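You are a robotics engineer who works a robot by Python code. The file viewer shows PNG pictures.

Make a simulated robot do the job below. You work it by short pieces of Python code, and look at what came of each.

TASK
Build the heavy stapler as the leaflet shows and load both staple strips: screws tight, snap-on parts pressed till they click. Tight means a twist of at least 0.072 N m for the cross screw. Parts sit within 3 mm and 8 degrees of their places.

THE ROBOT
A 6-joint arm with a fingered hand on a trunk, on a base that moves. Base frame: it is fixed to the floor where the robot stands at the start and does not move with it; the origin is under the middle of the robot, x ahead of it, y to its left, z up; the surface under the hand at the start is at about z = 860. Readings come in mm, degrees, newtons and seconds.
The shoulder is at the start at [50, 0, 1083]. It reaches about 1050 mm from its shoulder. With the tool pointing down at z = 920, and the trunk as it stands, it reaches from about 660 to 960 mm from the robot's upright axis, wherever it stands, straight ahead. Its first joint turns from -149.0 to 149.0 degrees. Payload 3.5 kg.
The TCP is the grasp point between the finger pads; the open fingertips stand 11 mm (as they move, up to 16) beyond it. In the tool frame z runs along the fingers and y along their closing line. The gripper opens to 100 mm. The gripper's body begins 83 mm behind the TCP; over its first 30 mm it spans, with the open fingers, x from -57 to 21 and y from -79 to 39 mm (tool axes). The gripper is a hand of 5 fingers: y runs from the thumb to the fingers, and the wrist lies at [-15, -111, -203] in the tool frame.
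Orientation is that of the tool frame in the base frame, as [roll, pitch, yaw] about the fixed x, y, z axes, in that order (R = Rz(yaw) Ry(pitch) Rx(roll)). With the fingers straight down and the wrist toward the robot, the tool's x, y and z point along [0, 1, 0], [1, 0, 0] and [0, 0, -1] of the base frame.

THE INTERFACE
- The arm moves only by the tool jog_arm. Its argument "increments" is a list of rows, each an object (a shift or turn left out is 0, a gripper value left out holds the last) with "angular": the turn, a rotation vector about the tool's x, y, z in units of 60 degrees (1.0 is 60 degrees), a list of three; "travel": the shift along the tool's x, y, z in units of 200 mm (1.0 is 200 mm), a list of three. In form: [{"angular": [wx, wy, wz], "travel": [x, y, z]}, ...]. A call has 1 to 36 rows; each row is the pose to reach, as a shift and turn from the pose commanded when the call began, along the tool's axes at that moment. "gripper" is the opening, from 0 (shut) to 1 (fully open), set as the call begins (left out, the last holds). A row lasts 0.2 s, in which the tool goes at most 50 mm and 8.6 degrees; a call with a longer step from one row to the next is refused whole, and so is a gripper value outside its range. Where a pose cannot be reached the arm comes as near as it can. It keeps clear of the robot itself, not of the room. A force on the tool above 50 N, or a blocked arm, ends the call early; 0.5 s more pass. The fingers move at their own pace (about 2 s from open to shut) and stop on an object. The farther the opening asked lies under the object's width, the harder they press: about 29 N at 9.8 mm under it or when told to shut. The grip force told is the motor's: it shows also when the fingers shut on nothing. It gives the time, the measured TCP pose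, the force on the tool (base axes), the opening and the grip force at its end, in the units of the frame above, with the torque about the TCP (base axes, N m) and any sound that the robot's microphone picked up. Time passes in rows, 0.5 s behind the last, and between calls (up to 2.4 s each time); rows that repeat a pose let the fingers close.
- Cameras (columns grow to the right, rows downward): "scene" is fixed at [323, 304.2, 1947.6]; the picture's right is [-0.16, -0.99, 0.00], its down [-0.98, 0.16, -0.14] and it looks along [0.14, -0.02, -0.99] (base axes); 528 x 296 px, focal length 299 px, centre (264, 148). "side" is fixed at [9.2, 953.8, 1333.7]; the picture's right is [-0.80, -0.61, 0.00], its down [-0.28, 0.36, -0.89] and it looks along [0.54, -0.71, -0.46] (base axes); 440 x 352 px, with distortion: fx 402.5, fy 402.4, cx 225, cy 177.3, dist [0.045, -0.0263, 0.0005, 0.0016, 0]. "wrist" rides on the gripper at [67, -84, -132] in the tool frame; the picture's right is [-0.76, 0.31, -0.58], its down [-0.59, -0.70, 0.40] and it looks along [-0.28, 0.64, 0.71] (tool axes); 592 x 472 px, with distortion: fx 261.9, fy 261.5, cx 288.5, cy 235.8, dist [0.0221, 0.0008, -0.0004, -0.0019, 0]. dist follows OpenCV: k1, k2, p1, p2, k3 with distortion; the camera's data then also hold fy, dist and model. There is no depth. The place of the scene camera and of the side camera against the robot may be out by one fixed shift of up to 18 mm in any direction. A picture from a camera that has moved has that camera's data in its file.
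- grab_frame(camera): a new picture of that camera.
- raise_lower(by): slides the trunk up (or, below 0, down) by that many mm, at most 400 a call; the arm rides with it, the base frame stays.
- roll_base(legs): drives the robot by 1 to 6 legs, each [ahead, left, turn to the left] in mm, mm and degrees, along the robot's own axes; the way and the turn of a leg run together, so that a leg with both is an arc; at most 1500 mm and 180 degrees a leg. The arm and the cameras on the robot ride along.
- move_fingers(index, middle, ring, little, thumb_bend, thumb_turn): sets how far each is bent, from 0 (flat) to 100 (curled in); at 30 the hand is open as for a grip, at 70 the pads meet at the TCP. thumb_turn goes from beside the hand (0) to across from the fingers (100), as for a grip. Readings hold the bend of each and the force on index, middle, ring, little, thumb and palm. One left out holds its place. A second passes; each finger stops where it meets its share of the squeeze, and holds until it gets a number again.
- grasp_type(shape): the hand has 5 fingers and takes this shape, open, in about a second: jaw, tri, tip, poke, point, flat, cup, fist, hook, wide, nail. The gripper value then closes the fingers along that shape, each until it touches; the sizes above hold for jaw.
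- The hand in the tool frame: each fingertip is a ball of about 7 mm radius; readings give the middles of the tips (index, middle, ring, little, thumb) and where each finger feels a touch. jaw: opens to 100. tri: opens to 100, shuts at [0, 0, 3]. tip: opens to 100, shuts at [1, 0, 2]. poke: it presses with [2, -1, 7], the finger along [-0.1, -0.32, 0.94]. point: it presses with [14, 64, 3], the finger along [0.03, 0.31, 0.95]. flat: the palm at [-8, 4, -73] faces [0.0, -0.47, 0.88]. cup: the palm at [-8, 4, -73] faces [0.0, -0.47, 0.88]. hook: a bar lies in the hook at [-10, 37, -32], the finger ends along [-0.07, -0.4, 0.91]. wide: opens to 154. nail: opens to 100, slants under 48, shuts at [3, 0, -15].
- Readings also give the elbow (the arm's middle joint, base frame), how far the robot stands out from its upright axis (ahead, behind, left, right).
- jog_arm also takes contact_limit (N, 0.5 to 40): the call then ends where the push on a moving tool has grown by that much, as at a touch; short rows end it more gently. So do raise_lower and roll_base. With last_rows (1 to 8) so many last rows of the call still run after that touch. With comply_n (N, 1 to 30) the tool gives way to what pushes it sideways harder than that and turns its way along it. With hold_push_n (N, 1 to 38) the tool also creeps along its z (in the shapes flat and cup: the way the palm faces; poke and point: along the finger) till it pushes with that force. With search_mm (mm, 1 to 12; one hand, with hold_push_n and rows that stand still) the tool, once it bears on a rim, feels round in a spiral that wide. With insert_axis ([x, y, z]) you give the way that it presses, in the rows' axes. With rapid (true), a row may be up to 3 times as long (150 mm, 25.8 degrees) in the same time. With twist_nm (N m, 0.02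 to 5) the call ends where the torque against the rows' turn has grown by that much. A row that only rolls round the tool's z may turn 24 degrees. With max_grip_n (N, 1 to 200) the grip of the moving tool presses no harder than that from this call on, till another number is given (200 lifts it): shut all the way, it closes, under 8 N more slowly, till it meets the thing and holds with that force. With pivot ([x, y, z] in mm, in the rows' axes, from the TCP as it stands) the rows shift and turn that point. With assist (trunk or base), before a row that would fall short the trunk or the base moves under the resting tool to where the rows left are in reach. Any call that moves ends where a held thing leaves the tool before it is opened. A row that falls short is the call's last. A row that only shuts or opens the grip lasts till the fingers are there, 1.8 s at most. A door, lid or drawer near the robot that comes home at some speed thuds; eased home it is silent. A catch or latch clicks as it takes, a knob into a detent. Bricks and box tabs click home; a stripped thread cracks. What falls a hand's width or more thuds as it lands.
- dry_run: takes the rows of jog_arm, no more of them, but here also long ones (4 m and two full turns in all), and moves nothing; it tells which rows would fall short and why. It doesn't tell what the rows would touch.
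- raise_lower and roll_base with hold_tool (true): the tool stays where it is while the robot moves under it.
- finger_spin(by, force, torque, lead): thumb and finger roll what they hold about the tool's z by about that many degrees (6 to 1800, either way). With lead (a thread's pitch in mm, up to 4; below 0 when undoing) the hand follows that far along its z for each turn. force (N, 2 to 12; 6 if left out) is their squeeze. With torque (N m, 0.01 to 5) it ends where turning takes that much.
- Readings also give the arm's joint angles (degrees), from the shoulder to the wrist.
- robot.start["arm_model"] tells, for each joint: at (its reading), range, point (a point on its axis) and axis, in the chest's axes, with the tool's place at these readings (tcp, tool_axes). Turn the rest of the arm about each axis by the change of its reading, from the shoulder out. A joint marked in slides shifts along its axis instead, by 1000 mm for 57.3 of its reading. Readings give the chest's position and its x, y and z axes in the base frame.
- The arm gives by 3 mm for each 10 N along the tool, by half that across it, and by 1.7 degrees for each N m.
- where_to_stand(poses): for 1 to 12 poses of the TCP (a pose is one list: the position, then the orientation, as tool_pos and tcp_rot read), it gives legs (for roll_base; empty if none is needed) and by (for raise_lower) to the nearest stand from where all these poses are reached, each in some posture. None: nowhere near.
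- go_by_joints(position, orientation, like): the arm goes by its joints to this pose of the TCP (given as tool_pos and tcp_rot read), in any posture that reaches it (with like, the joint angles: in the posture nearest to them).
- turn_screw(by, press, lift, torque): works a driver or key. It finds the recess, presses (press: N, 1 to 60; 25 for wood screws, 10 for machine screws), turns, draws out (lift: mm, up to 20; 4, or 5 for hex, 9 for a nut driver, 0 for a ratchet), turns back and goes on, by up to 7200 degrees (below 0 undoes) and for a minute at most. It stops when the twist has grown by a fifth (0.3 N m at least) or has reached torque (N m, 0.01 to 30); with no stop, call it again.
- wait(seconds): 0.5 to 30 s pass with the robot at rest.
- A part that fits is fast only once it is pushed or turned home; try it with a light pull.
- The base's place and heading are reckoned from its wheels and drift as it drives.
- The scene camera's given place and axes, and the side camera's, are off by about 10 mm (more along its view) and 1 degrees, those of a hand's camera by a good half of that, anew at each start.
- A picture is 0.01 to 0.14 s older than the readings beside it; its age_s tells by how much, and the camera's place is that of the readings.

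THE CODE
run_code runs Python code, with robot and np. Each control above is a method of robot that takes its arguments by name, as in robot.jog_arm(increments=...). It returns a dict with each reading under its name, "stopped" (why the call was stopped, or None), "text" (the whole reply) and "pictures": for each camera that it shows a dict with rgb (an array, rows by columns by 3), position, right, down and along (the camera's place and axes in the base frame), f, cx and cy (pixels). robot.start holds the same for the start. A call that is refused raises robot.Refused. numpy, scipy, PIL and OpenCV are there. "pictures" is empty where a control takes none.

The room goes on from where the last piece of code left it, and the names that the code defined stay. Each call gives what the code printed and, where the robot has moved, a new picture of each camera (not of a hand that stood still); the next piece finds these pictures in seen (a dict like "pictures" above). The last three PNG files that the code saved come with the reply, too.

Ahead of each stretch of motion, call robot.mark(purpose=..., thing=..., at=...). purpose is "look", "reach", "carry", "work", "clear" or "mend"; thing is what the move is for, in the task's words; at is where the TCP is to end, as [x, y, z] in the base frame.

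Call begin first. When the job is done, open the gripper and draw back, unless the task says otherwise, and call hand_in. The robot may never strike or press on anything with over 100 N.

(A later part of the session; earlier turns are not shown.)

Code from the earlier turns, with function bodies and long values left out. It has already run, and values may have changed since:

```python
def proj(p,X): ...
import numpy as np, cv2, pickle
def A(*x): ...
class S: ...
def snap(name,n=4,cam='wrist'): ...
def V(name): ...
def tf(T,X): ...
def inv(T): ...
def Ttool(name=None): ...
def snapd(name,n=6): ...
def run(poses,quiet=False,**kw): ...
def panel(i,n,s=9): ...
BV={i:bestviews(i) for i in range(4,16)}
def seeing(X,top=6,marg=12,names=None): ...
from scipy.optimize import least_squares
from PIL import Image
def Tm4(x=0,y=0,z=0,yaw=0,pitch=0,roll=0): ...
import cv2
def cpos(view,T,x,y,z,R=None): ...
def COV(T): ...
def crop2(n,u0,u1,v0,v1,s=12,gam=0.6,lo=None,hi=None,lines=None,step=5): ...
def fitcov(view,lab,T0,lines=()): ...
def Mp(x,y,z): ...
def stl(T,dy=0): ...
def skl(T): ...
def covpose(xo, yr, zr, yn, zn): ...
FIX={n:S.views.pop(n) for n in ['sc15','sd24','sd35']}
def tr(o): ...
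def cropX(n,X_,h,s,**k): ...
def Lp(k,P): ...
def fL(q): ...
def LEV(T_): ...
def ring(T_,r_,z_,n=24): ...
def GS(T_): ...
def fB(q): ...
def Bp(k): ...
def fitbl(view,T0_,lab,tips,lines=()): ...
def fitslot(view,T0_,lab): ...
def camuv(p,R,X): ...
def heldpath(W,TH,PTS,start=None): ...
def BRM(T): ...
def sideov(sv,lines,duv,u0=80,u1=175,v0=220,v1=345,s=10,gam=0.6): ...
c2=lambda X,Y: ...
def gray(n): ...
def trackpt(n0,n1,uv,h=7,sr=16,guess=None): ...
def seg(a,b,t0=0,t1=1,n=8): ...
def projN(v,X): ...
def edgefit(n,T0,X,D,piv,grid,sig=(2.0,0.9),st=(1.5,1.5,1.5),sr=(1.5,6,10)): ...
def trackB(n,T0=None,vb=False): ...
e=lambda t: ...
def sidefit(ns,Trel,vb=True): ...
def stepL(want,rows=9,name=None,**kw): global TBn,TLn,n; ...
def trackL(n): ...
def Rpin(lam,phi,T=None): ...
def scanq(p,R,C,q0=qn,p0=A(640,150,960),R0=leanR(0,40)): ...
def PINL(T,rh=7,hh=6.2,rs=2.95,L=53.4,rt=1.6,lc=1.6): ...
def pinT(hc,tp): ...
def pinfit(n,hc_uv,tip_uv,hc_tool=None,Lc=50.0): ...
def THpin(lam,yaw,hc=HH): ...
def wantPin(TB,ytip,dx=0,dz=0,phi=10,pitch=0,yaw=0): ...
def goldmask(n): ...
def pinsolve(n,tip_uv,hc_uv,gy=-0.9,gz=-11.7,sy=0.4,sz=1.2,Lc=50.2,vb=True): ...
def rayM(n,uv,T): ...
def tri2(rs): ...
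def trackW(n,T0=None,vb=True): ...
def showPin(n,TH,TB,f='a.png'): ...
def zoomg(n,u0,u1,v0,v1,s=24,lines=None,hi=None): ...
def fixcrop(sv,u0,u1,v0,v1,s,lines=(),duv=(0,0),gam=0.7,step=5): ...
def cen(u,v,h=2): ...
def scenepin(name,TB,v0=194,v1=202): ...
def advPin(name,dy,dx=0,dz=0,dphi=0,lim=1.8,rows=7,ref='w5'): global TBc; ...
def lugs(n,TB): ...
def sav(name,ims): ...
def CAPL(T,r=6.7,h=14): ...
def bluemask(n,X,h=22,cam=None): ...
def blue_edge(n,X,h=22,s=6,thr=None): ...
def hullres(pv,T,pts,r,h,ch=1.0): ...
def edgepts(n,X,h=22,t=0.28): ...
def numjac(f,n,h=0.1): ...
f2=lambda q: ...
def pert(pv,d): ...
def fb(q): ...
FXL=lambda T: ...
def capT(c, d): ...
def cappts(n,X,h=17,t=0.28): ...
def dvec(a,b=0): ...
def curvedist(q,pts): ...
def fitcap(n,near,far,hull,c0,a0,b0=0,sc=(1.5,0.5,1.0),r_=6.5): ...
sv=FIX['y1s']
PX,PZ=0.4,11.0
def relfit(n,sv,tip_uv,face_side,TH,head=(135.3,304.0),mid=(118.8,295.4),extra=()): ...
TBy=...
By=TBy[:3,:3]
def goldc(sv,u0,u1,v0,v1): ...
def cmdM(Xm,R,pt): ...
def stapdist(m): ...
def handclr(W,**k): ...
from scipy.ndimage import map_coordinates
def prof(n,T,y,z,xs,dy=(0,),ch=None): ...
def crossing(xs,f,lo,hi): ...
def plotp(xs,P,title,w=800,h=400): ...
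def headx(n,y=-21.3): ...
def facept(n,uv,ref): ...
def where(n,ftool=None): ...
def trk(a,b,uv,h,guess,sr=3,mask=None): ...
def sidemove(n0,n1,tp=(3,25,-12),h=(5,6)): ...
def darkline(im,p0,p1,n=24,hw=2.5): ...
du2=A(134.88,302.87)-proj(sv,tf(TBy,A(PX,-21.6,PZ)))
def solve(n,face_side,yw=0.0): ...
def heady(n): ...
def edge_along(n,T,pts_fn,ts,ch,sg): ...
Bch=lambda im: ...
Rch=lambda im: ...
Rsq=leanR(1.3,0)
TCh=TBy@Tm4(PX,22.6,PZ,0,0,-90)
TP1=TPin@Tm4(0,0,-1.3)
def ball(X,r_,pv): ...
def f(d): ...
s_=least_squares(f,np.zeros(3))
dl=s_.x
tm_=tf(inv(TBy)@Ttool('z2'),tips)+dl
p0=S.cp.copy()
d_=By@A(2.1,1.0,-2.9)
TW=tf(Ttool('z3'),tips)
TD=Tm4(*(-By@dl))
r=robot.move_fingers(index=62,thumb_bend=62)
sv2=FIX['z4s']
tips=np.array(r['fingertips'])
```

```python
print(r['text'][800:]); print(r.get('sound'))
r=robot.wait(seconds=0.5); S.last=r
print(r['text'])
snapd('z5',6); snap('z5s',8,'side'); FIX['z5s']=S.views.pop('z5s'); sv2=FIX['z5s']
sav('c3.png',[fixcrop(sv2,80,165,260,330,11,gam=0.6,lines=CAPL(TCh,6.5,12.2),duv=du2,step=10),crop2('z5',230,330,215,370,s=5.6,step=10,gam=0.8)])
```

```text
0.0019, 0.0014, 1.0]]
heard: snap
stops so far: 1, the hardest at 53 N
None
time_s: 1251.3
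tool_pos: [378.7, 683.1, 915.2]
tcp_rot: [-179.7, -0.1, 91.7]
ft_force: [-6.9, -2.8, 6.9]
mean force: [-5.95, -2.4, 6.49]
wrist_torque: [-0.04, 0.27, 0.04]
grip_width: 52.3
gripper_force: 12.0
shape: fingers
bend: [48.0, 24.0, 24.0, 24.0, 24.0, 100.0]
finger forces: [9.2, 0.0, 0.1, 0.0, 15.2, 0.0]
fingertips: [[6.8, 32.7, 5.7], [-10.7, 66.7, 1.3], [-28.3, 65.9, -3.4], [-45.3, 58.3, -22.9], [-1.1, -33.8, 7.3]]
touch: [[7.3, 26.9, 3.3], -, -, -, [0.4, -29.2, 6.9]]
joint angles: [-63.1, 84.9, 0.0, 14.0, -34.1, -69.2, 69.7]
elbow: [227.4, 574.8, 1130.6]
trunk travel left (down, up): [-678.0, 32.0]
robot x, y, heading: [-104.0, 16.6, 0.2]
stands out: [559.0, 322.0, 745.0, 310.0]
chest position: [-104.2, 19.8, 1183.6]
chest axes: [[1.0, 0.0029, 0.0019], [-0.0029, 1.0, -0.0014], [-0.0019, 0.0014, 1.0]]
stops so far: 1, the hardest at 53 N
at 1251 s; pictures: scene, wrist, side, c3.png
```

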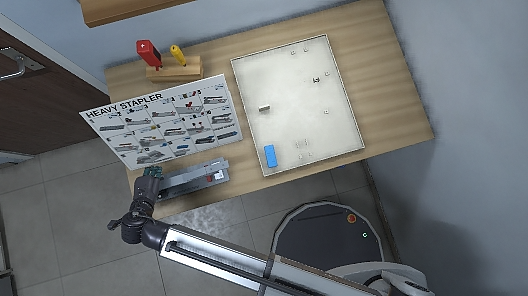

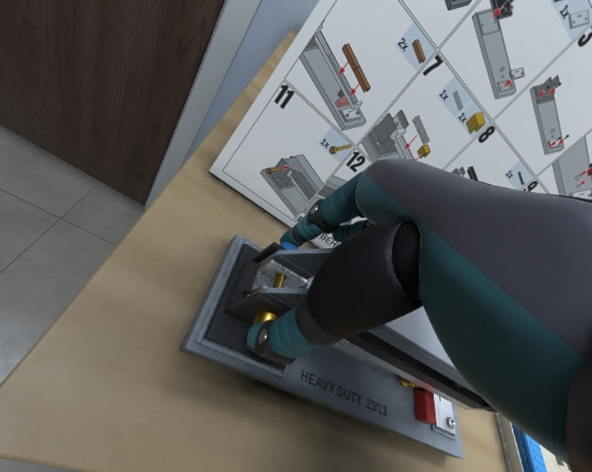

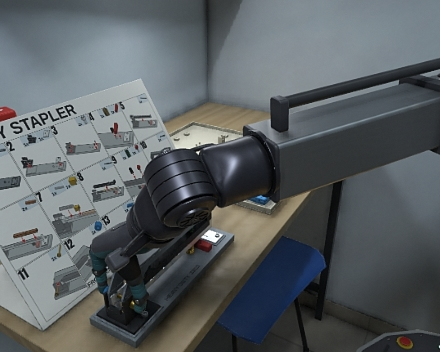

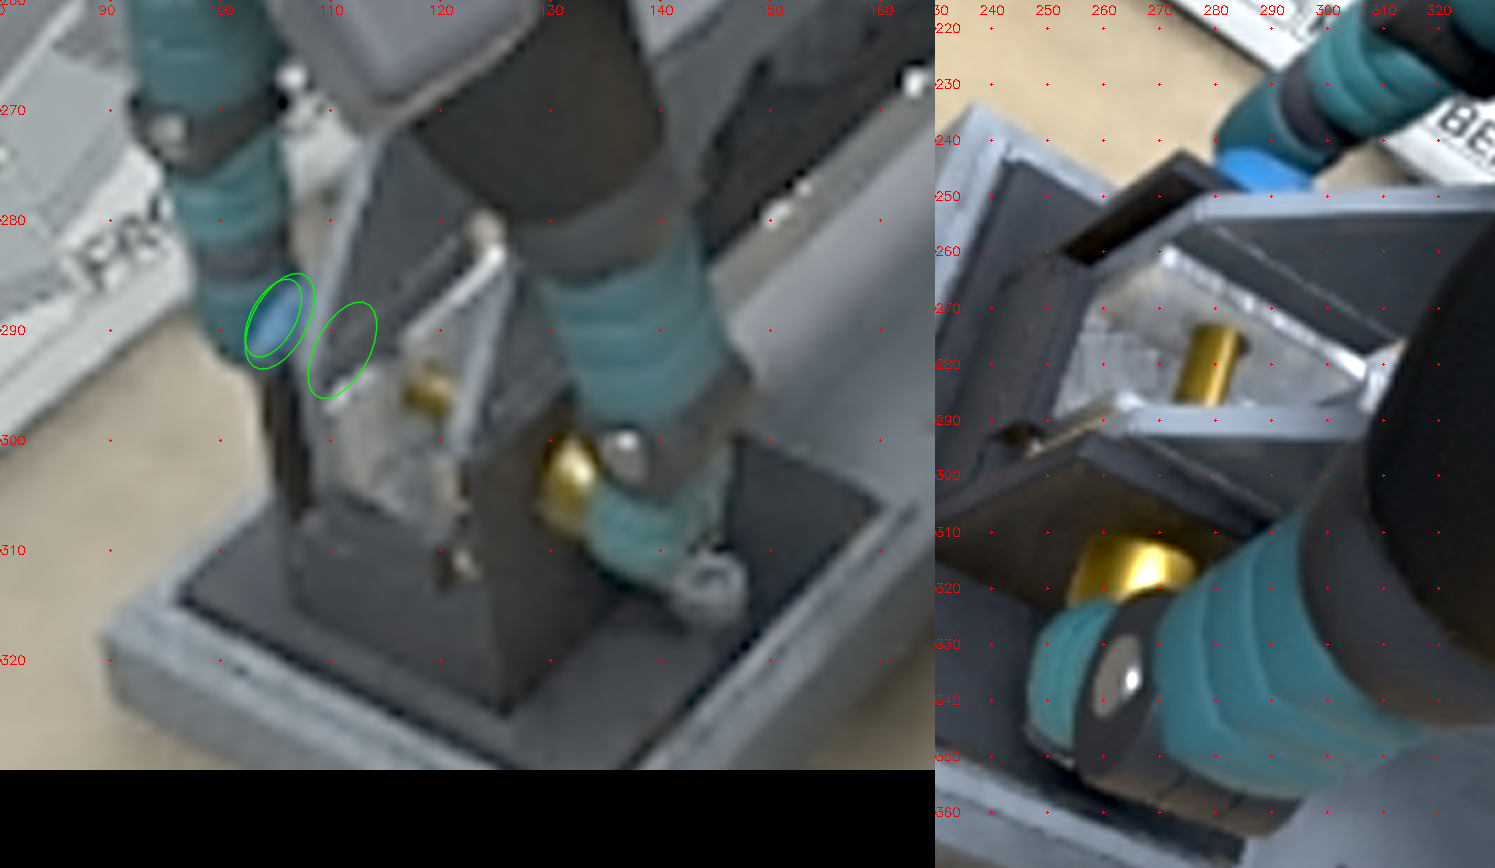

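```python
print(BV[15][:6])
# where the hinge end of the 'from above' drawing lies on the leaflet
im=panel(15,BV[15][0][1])
Image.fromarray(cv2.resize(im[380:640,60:330],None,fx=4,fy=4,interpolation=cv2.INTER_CUBIC)).save('c3.png')
```

```text
[(np.float64(1.093751259313272), 'a7'), (np.float64(1.0853404665038806), 'a6'), (np.float64(0.9994946070590107), 'a5')]
at 1251 s; pictures: c3.png
```

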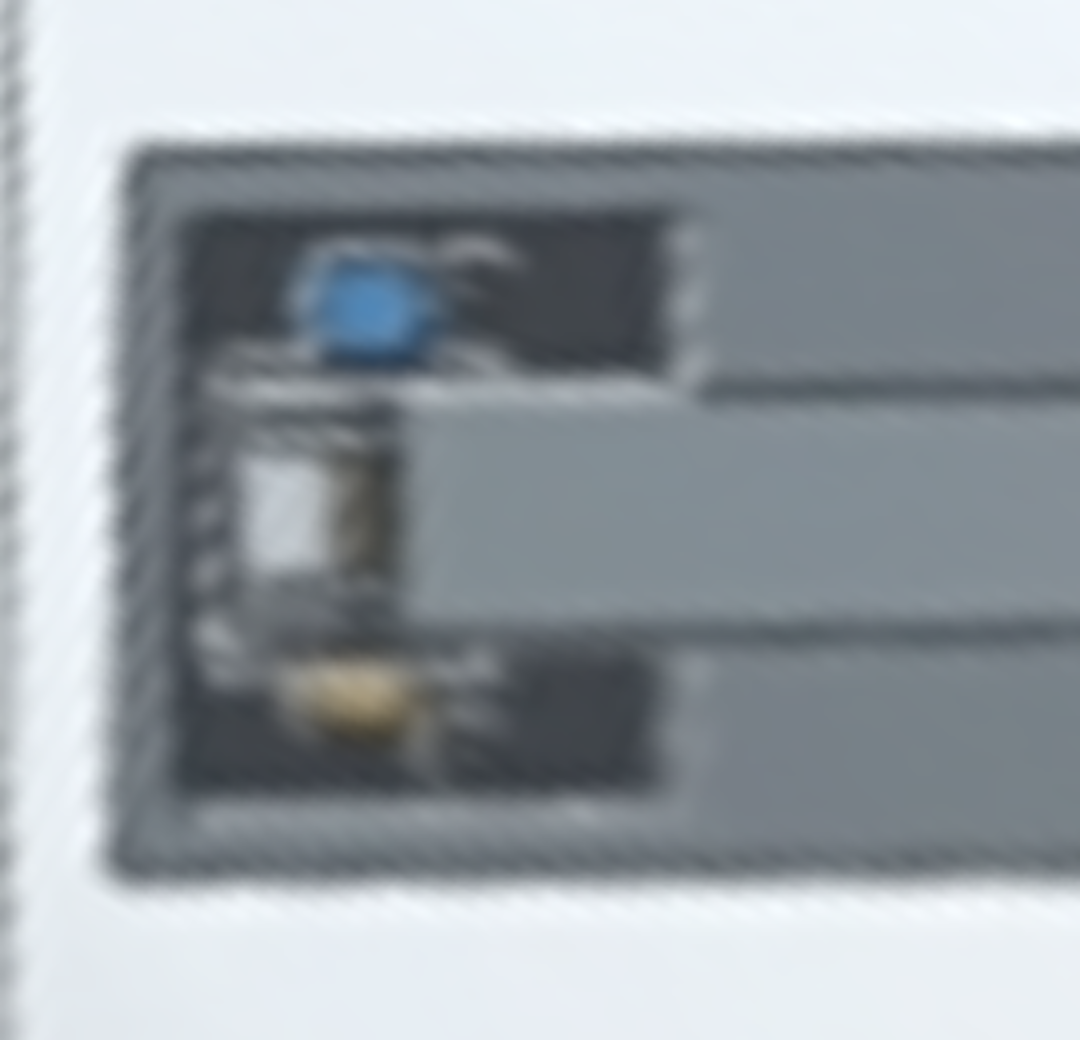

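```python
p0=S.cp.copy()
robot.mark(purpose='work',thing='blue cap',at=(p0+By@A(0,-2.5,1)).tolist())
r=run([(p0+By@A(0,-d,0.4*d),Rsq) for d in (0.6,1.2,1.8,2.4,2.4,2.4)])
print(r['text'].split('heard')[1][:30] if 'heard' in r['text'] else 'no sound', r['finger forces'],r['fingertips'],r['bend'])
snapd('z6',6); snap('z6s',8,'side'); FIX['z6s']=S.views.pop('z6s'); sv2=FIX['z6s']
sav('c3.png',[fixcrop(FIX[n],92,117,275,300,20,gam=0.6,step=5) for n in ('z2s','z5s','z6s')])
```

```text
t 1253.0 pos [377.4, 682.9, 915.8] rot [-179.8, 0.0, 91.5] F [-2.2, -3.4, 4.6] T [-0.07, 0.28, -0.01] w 52.3 gf 13.3 stop None
    mean force: [-2.73, -1.96, 4.16] | touch: [[7.2, 29.3, 2.7], -, -, -, [0.6, -28.6, 7.3]] | joints allow a turn about the tool's z of: [50.0, -140.0] | stops so far: 1, the hardest at 53 N
    meas-cmd [2.86 2.56 0.24] [-0.   0.2  0.2] q [-63.3, 84.9, 0.0, 13.9, -34.3, -69.3, 70.0] chest z 1183.6
no sound [11.5, 0.0, 0.1, 0.0, 14.5, 0.0] [[8.0, 33.9, 4.8], [-10.7, 66.7, 1.3], [-28.3, 65.9, -3.4], [-45.3, 58.3, -22.9], [-2.0, -33.4, 7.9]] [47.0, 24.0, 24.0, 24.0, 23.0, 100.0]
at 1253 s; pictures: scene, wrist, side, c3.png
```

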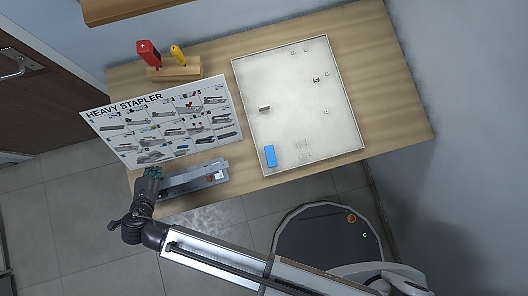

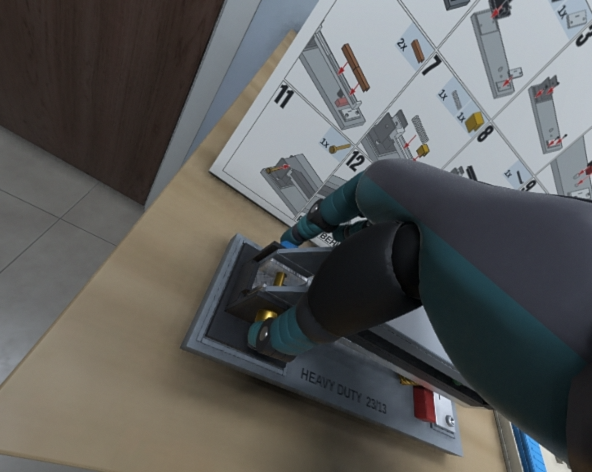

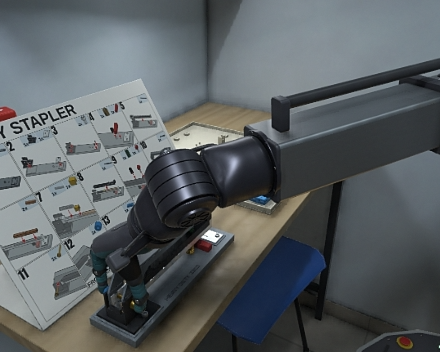

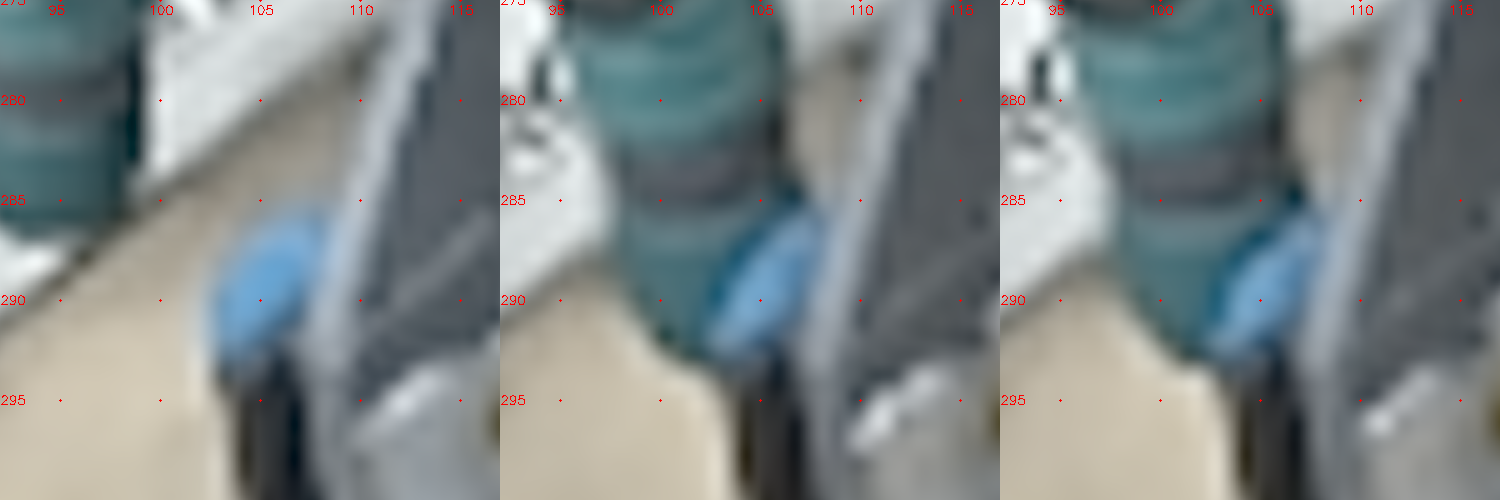

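```python
def heard(r): return r['text'].split('heard:')[1].split('\n')[0] if 'heard:' in r['text'] else None
p0=S.cp.copy()
robot.mark(purpose='work',thing='blue cap',at=(p0+By@A(0,-5,1)).tolist())
r=run([(p0+By@A(-0.15*d,-d,0.2*d),Rsq) for d in (1,2,3,4,5,5,5)])
print(heard(r), r['finger forces'],r['fingertips'],r['bend'])
snapd('z7',6); snap('z7s',8,'side'); FIX['z7s']=S.views.pop('z7s'); sv2=FIX['z7s']
sav('c3.png',[fixcrop(FIX[n],92,147,275,320,13,gam=0.6,step=5) for n in ('z6s','z7s')])
```

```text
t 1254.5 pos [375.4, 681.9, 917.0] rot [-179.8, -0.2, 91.4] F [4.1, -1.0, 3.9] T [-0.04, 0.29, -0.01] w 52.3 gf 15.1 stop None
    mean force: [3.18, -0.97, 3.51] | touch: [[7.9, 32.3, 1.5], -, -, -, [-0.4, -25.1, 8.2]] | joints allow a turn about the tool's z of: [50.0, -140.0] | stops so far: 1, the hardest at 53 N
    meas-cmd [5.91 1.5  0.44] [0.2 0.2 0.1] q [-63.5, 85.0, 0.0, 13.8, -34.3, -69.5, 70.3] chest z 1181.8
None [16.4, 0.0, 0.0, 0.0, 12.8, 0.1] [[7.9, 36.9, 3.6], [-10.7, 66.7, 1.3], [-28.3, 65.9, -3.4], [-45.3, 58.3, -22.9], [0.0, -30.2, 8.2]] [45.0, 24.0, 24.0, 24.0, 15.0, 100.0]
at 1255 s; pictures: scene, wrist, side, c3.png
```

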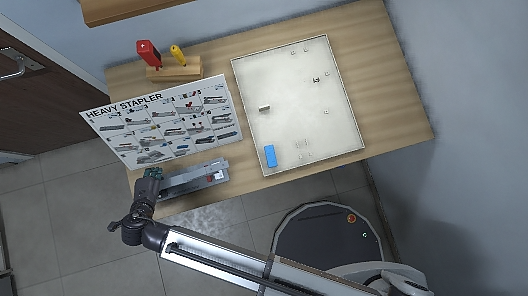

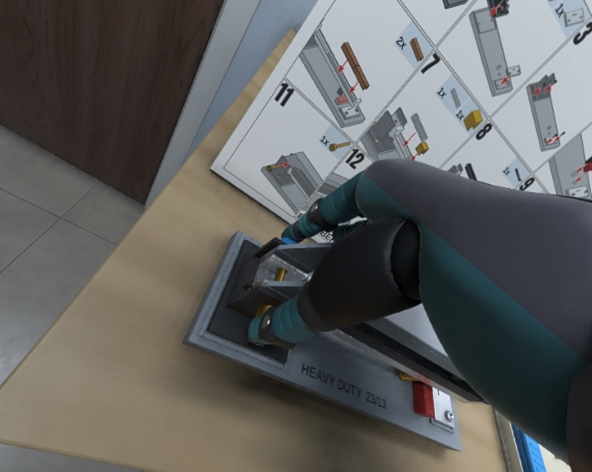

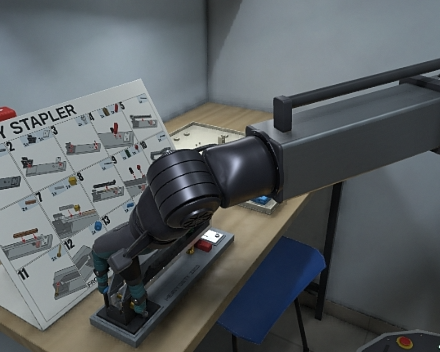

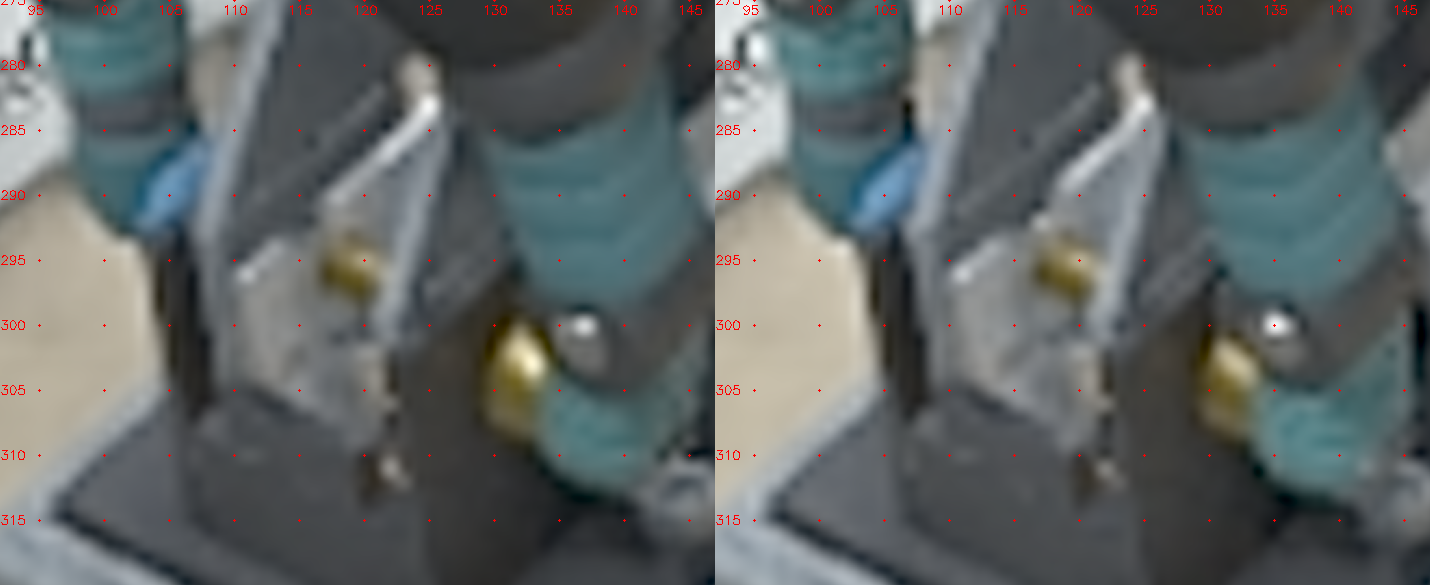

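```python
robot.mark(purpose='clear',thing='blue cap',at=S.cp.tolist())
r=robot.move_fingers(index=33,thumb_bend=33); S.last=r
print(heard(r), r['finger forces'],r['fingertips'],r['bend'],r['ft_force'],r['tool_pos'])
snapd('z8',12); snap('z8s',12,'side'); FIX['z8s']=S.views.pop('z8s'); sv2=FIX['z8s']
print(goldc(sv2,126,146,294,313))
sav('c3.png',[fixcrop(FIX[n],92,147,275,320,17,gam=0.6,step=5) for n in ('z2s','z8s')])
```

```text
None [0.0, 0.1, 0.1, 0.0, 0.1, 0.1] [[6.3, 51.0, 0.6], [-10.7, 66.7, 1.3], [-28.3, 65.9, -3.4], [-45.3, 58.3, -22.9], [0.4, -46.4, 6.0]] [34.0, 24.0, 24.0, 24.0, 29.0, 99.0] [-0.3, 0.3, -1.0] [371.9, 683.2, 914.8]
(array([134.61, 302.91]), np.float64(65.5027773335576))
at 1256 s; pictures: scene, wrist, side, c3.png
```

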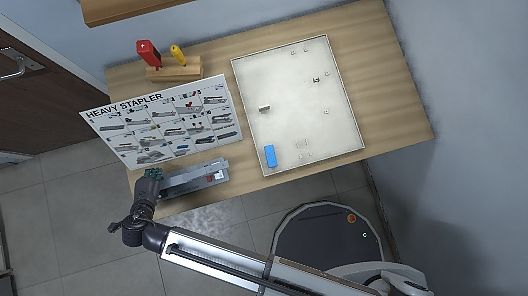

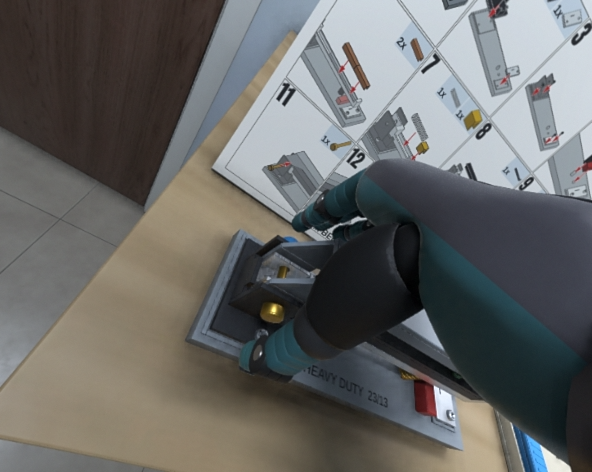

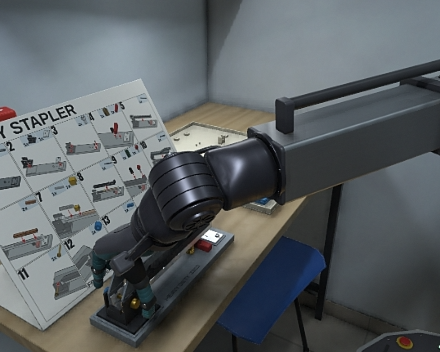

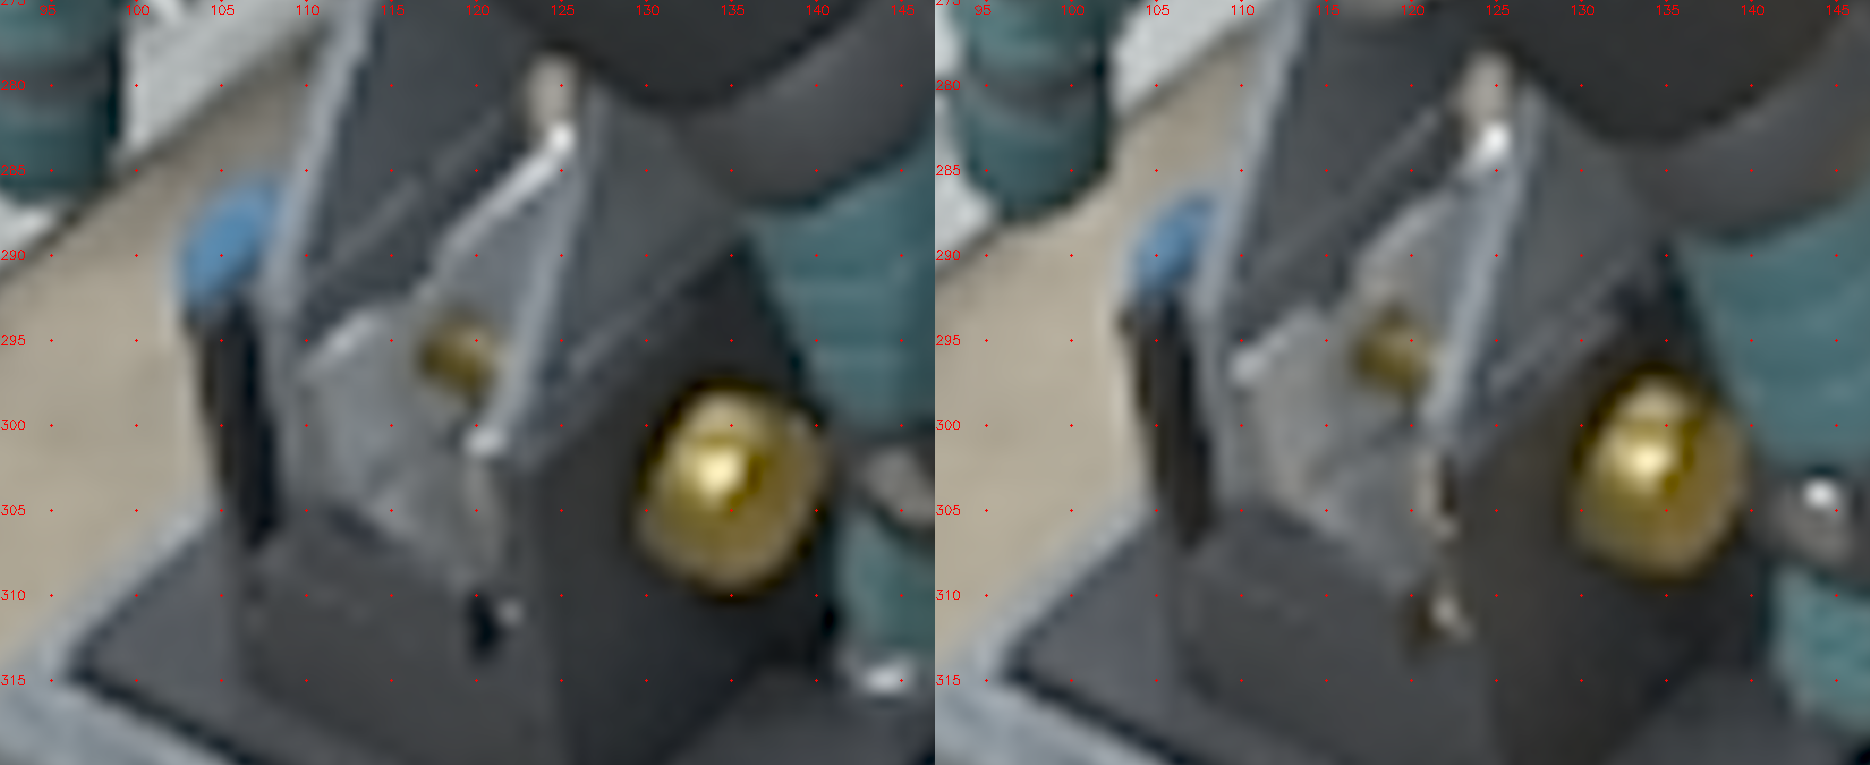

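```python
tips=np.array(S.last['fingertips']); cur=tf(inv(TBy)@Ttool('z8'),tips[0])+A(-1.2,-1.0,0); print(cur)
d_=A(0.4,28.5,27.5)-cur; print(d_)
p0=S.cp.copy()
robot.mark(purpose='work',thing='blue cap (light pull)',at=(p0+By@d_).tolist())
poses=[(p0+By@A(d_[0]*a,d_[1]*a,d_[2]*b),Rsq) for a,b in ((0.05,0.3),(0.25,0.7),(0.55,0.98),(0.85,1.03),(1,1))]
r=run(poses,quiet=True)
p1=S.cp.copy()
r=run([(p1+A(0,0,-z),Rsq) for z in (1.5,2.7,3.7,4.6,5.4,6.2,7,7.8)],contact_limit=2.5)
print(heard(r), r['finger forces'],r.get('touch'))
snapd('z9',8); snap('z9s',12,'side'); FIX['z9s']=S.views.pop('z9s'); sv2=FIX['z9s']
print(tf(inv(TBy)@Ttool('z9'),A(*r['fingertips'][0])).round(1))
sav('c3.png',[fixcrop(FIX[n],92,147,270,320,17,gam=0.6,step=5) for n in ('z9s',)]+[crop2('z9',260,330,195,275,s=10.6,step=10,gam=0.8)])
```

```text
[ 1.33 47.08 16.76]
[ -0.93 -18.58  10.74]
t 1258.9 pos [354.3, 682.1, 921.5] rot [179.7, -0.2, 91.6] F [1.6, 0.3, 1.8] T [0.0, -0.07, 0.03] w 82.9 gf 1.3 stop stopped in row 6: the force on the tool changed by as much as was asked; the commanded pose now lies on the row's line, as far along as the tool got
    touch: [[7.3, 52.2, 5.3], -, -, -, -] | joints allow a turn about the tool's z of: [50.0, -150.0] | stops so far: 1, the hardest at 53 N | stopped in row 6: the force on the tool changed by as much as was asked; the commanded pose now lies on the row's line, as far along as the tool got
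    meas-cmd [ 3.   3.  -2.2] [ 0.21 -0.29  0.3 ] q [-65.1, 85.3, 0.0, 13.2, -35.2, -70.3, 71.6] chest z 1181.8
None [2.6, 0.0, 0.0, 0.1, 0.1, 0.1] [[7.3, 52.2, 5.3], None, None, None, None]
[ 2.4 31.6 22.9]
at 1259 s; pictures: scene, wrist, side, c3.png
```

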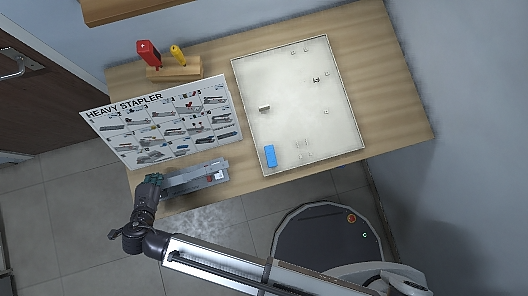

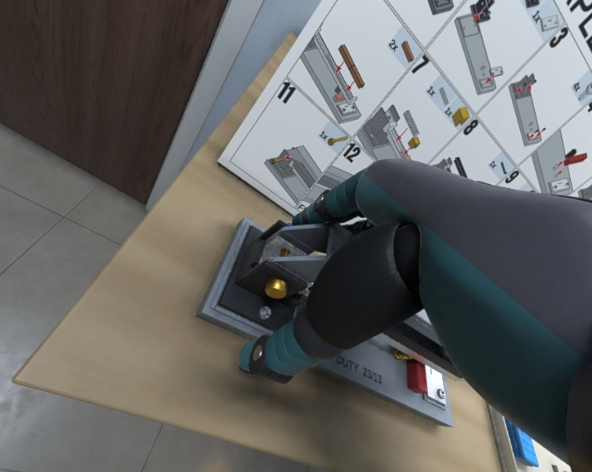

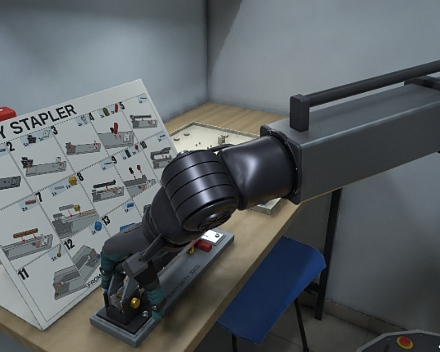

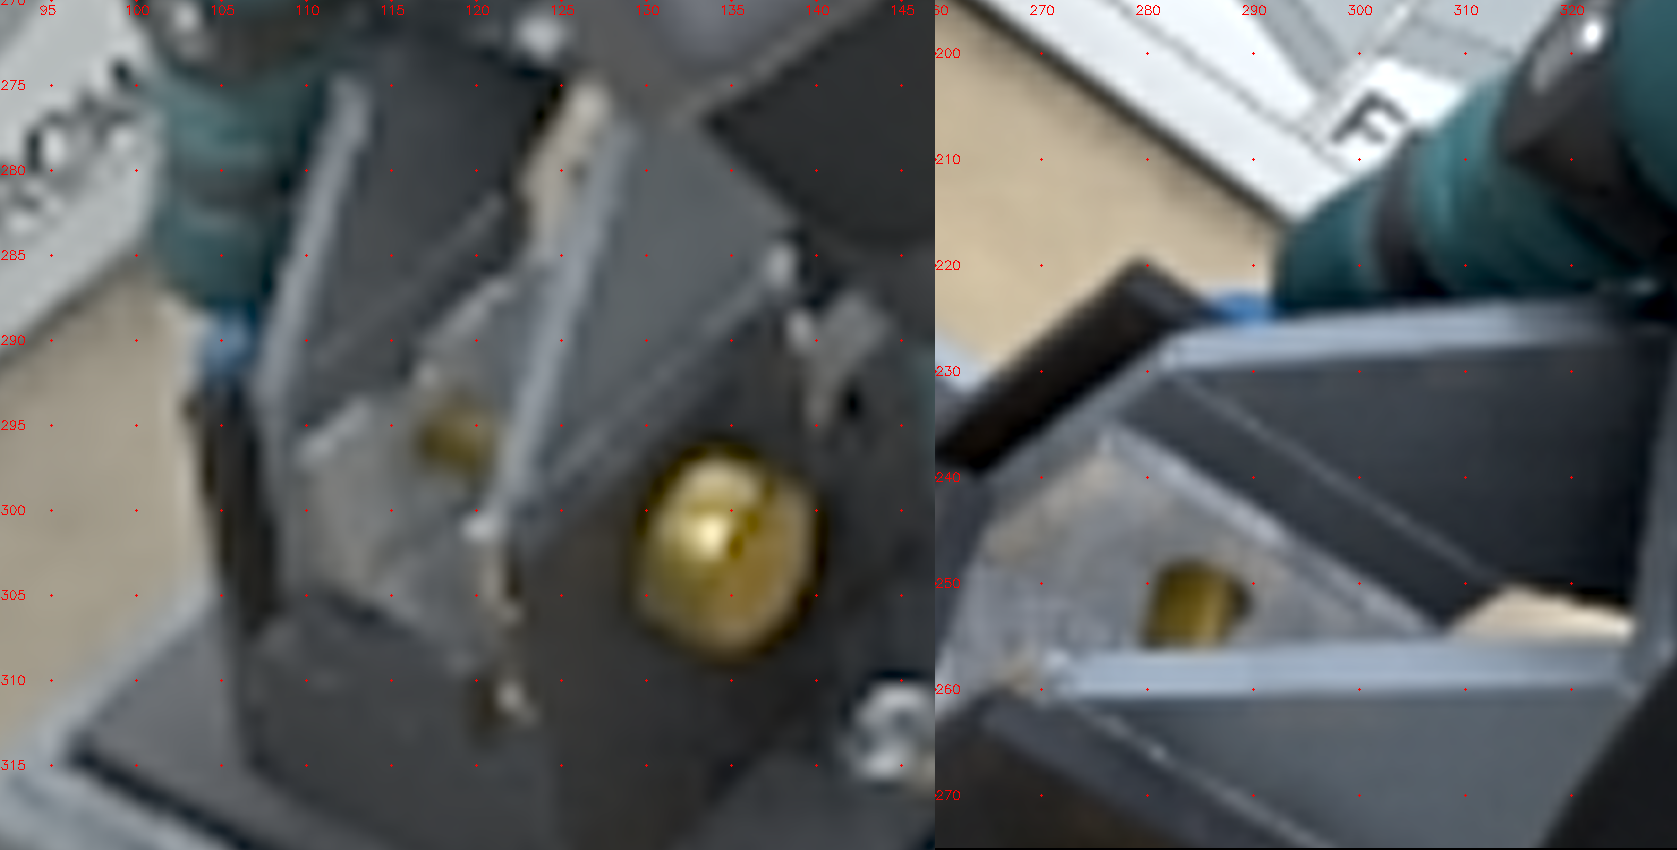

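```python
p1=S.cp.copy()
r=run([(p1+By@A(0,d,-z),Rsq) for d,z in ((0.7,0.4),(1.5,0.8),(2.3,1.0),(3.0,1.1),(3.0,1.1),(3.0,1.1))])
print(heard(r), r['finger forces'],r.get('touch'),r['fingertips'][0])
snap('z10s',8,'side'); FIX['z10s']=S.views.pop('z10s')
robot.mark(purpose='clear',thing='blue cap',at=(p1+By@A(0,6,22)).tolist())
r=run([(p1+By@A(0,d,z),Rsq) for d,z in ((3,3),(4,10),(6,18),(7,22))])
snapd('z11',8); snap('z11s',12,'side'); FIX['z11s']=S.views.pop('z11s')
def bluec(sv,u0=99,u1=111,v0=283,v1=295):
    im=sv['f32'][v0:v1,u0:u1].astype(float); w=np.clip(im[...,2]-im[...,0]-15,0,None); yy,xx=np.mgrid[v0:v1,u0:u1]; return A((w*xx).sum()/w.sum(),(w*yy).sum()/w.sum()).round(2),round(w.sum())
for n in ('z2s','z8s','z11s'): print(n,bluec(FIX[n]))
sav('c3.png',[fixcrop(FIX[n],95,120,275,300,22,gam=0.6,step=5) for n in ('z8s','z10s','z11s')])
```

```text
t 1260.6 pos [358.1, 681.4, 921.1] rot [179.6, 0.2, 91.4] F [2.7, -0.8, 4.2] T [0.04, -0.21, -0.05] w 79.7 gf 1.9 stop None
    mean force: [1.43, -0.46, 4.31] | touch: [[7.7, 49.1, 6.7], -, -, -, -] | joints allow a turn about the tool's z of: [50.0, -150.0] | stops so far: 1, the hardest at 53 N
    meas-cmd [ 3.83  1.89 -1.5 ] [-0.19 -0.4   0.1 ] q [-64.9, 85.3, 0.0, 13.3, -35.3, -70.6, 71.4] chest z 1181.8
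None [4.5, 0.0, 0.0, 0.1, 0.0, 0.0] [[7.7, 49.1, 6.7], None, None, None, None] [5.7, 48.6, 1.4]
t 1261.9 pos [361.0, 683.2, 943.6] rot [180.0, 0.3, 91.5] F [-0.5, -0.3, 0.0] T [0.03, -0.01, 0.02] w 82.0 gf 0.0 stop None
    joints allow a turn about the tool's z of: [50.0, -150.0] | stops so far: 1, the hardest at 53 N
    meas-cmd [ 2.77  3.25 -2.11] [-0.3  -0.01  0.2 ] q [-64.6, 87.2, 0.0, 13.4, -34.4, -72.1, 69.8] chest z 1181.8
z2s (array([105.73, 289.02]), 1382)
z8s (array([106.08, 289.22]), 639)
z11s (array([106.34, 289.18]), 688)
at 1262 s; pictures: scene, wrist, side, c3.png
```

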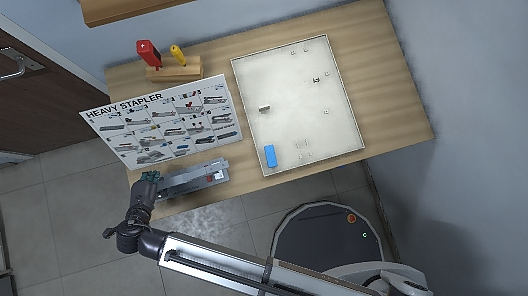

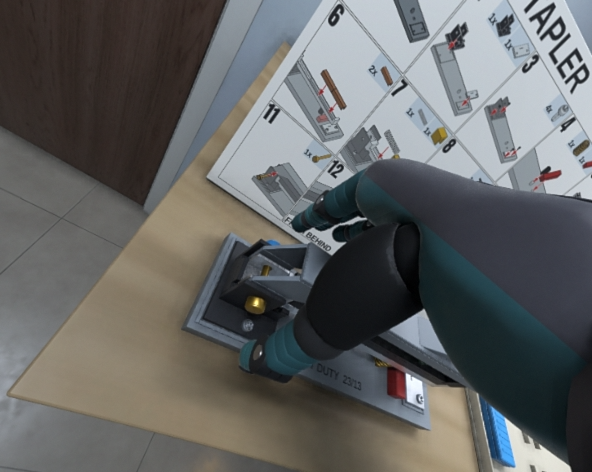

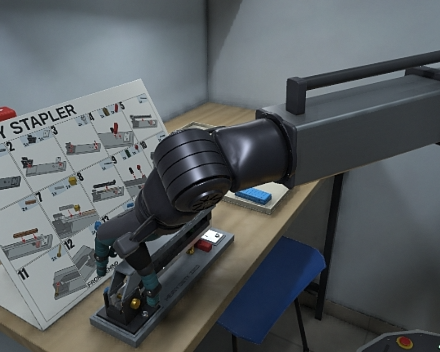

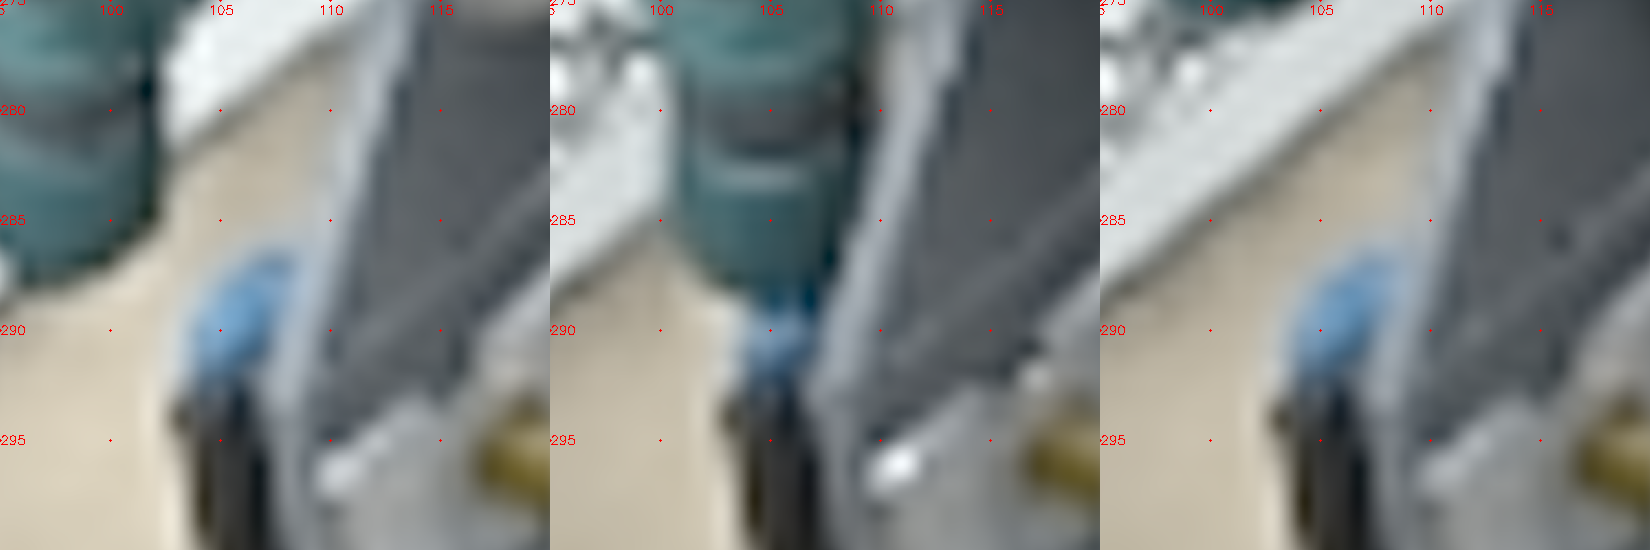

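```python
def headedge(sv):
    im=sv['f32'].astype(float); g=im[...,0]-im[...,2]; c=A(134.8,303); out=[]
    for a in np.radians([100,130,160,190,220,250,280]):
        ts=np.arange(2,9,0.05); f=map_coordinates(g,[c[1]+ts*np.sin(a),c[0]+ts*np.cos(a)],order=3); bg=f[-15:].mean(); h=bg+0.4*(np.percentile(f[:50],60)-bg)
        i=np.where(f>h)[0][-1]; out.append(ts[i])
    return np.round(out,2)
for n in ('y2s','y8s','y12s','z2s','z8s','z9s','z10s','z11s'): print(n,headedge(FIX[n]),goldc(FIX[n],126,146,294,313)[0].round(2))
sav('c3.png',[fixcrop(FIX[n],125,145,293,313,22,gam=0.6,step=5) for n in ('z8s','z9s','z10s','z11s')])
```

```text
y2s [5.9  5.75 5.3  4.75 4.9  5.25 4.9 ] [134.42 303.29]
y8s [5.4  5.2  5.   4.65 4.85 5.3  5.25] [134.88 302.88]
y12s [6.   5.6  4.8  4.3  4.35 4.8  4.8 ] [135.25 303.57]
z2s [6.1  5.7  4.85 4.25 4.2  4.65 4.8 ] [134.98 303.55]
z8s [5.5  5.3  4.95 4.4  4.45 5.2  5.45] [134.61 302.91]
z9s [5.1  5.05 5.05 4.75 5.1  5.85 5.75] [134.74 302.31]
z10s [5.   5.   5.05 4.8  5.15 5.85 5.75] [134.72 302.24]
z11s [5.5  5.3  4.9  4.4  4.45 5.2  5.15] [134.95 302.88]
at 1262 s; pictures: c3.png
```

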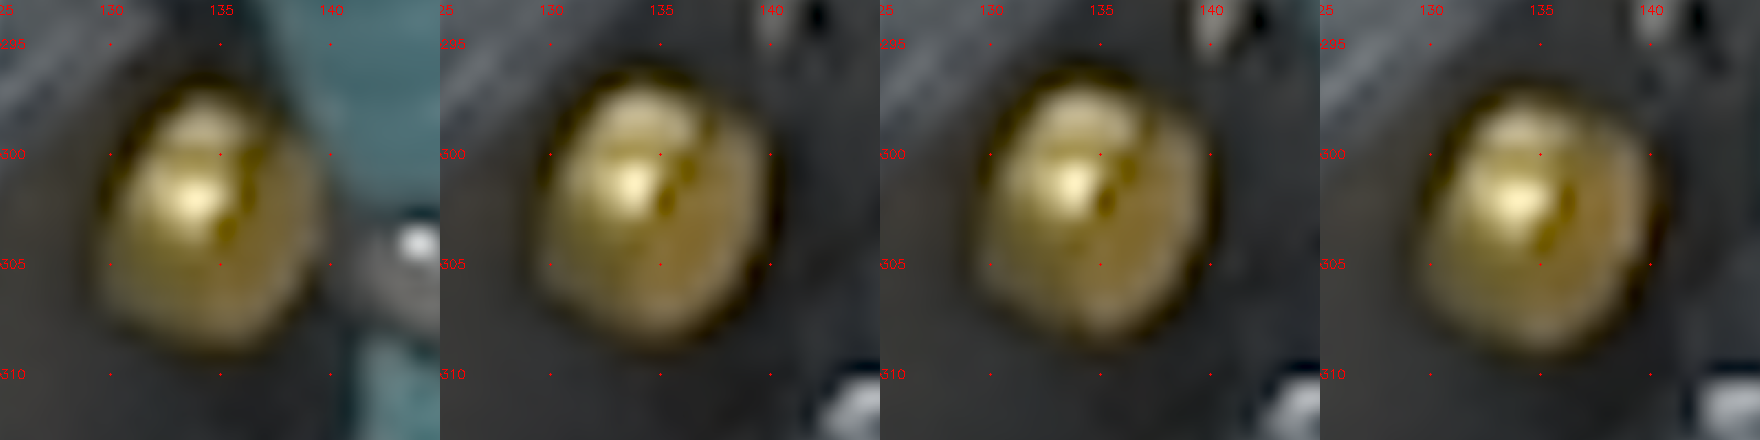

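```python
print(seeing(A(430,262,878),top=16))
sav('c3.png',[panel(i,BV[i][0][1]) for i in (9,10)])
sav('c4.png',[cropX(n,A(430,262,872),h,s,step=20,gam=0.8) for n,h,s in (('u2',100,4),('s7',80,5))])
```

```text
[(104, 's29', [-0.41, 0.43, -0.8]), (144, 'p10', [0.57, 0.44, -0.7]), (147, 'p11', [0.56, 0.44, -0.7]), (176, 'p9', [0.49, 0.4, -0.77]), (179, 'h1', [0.41, -0.75, -0.52]), (179, 'h2', [0.41, -0.75, -0.52]), (190, 'p12', [0.44, 0.32, -0.84]), (195, 'u2', [-0.42, 0.71, -0.57]), (195, 'u3', [-0.41, 0.71, -0.57]), (198, 'h14', [0.5, -0.74, -0.45]), (202, 'h3', [0.38, -0.74, -0.55]), (204, 't11', [0.32, 0.65, -0.69]), (204, 't12', [0.32, 0.65, -0.69]), (208, 'h13', [0.49, -0.72, -0.49]), (220, 'u1', [-0.38, 0.64, -0.67]), (225, 'g8', [0.36, -0.74, -0.57])]
at 1262 s; pictures: c3.png, c4.png
```

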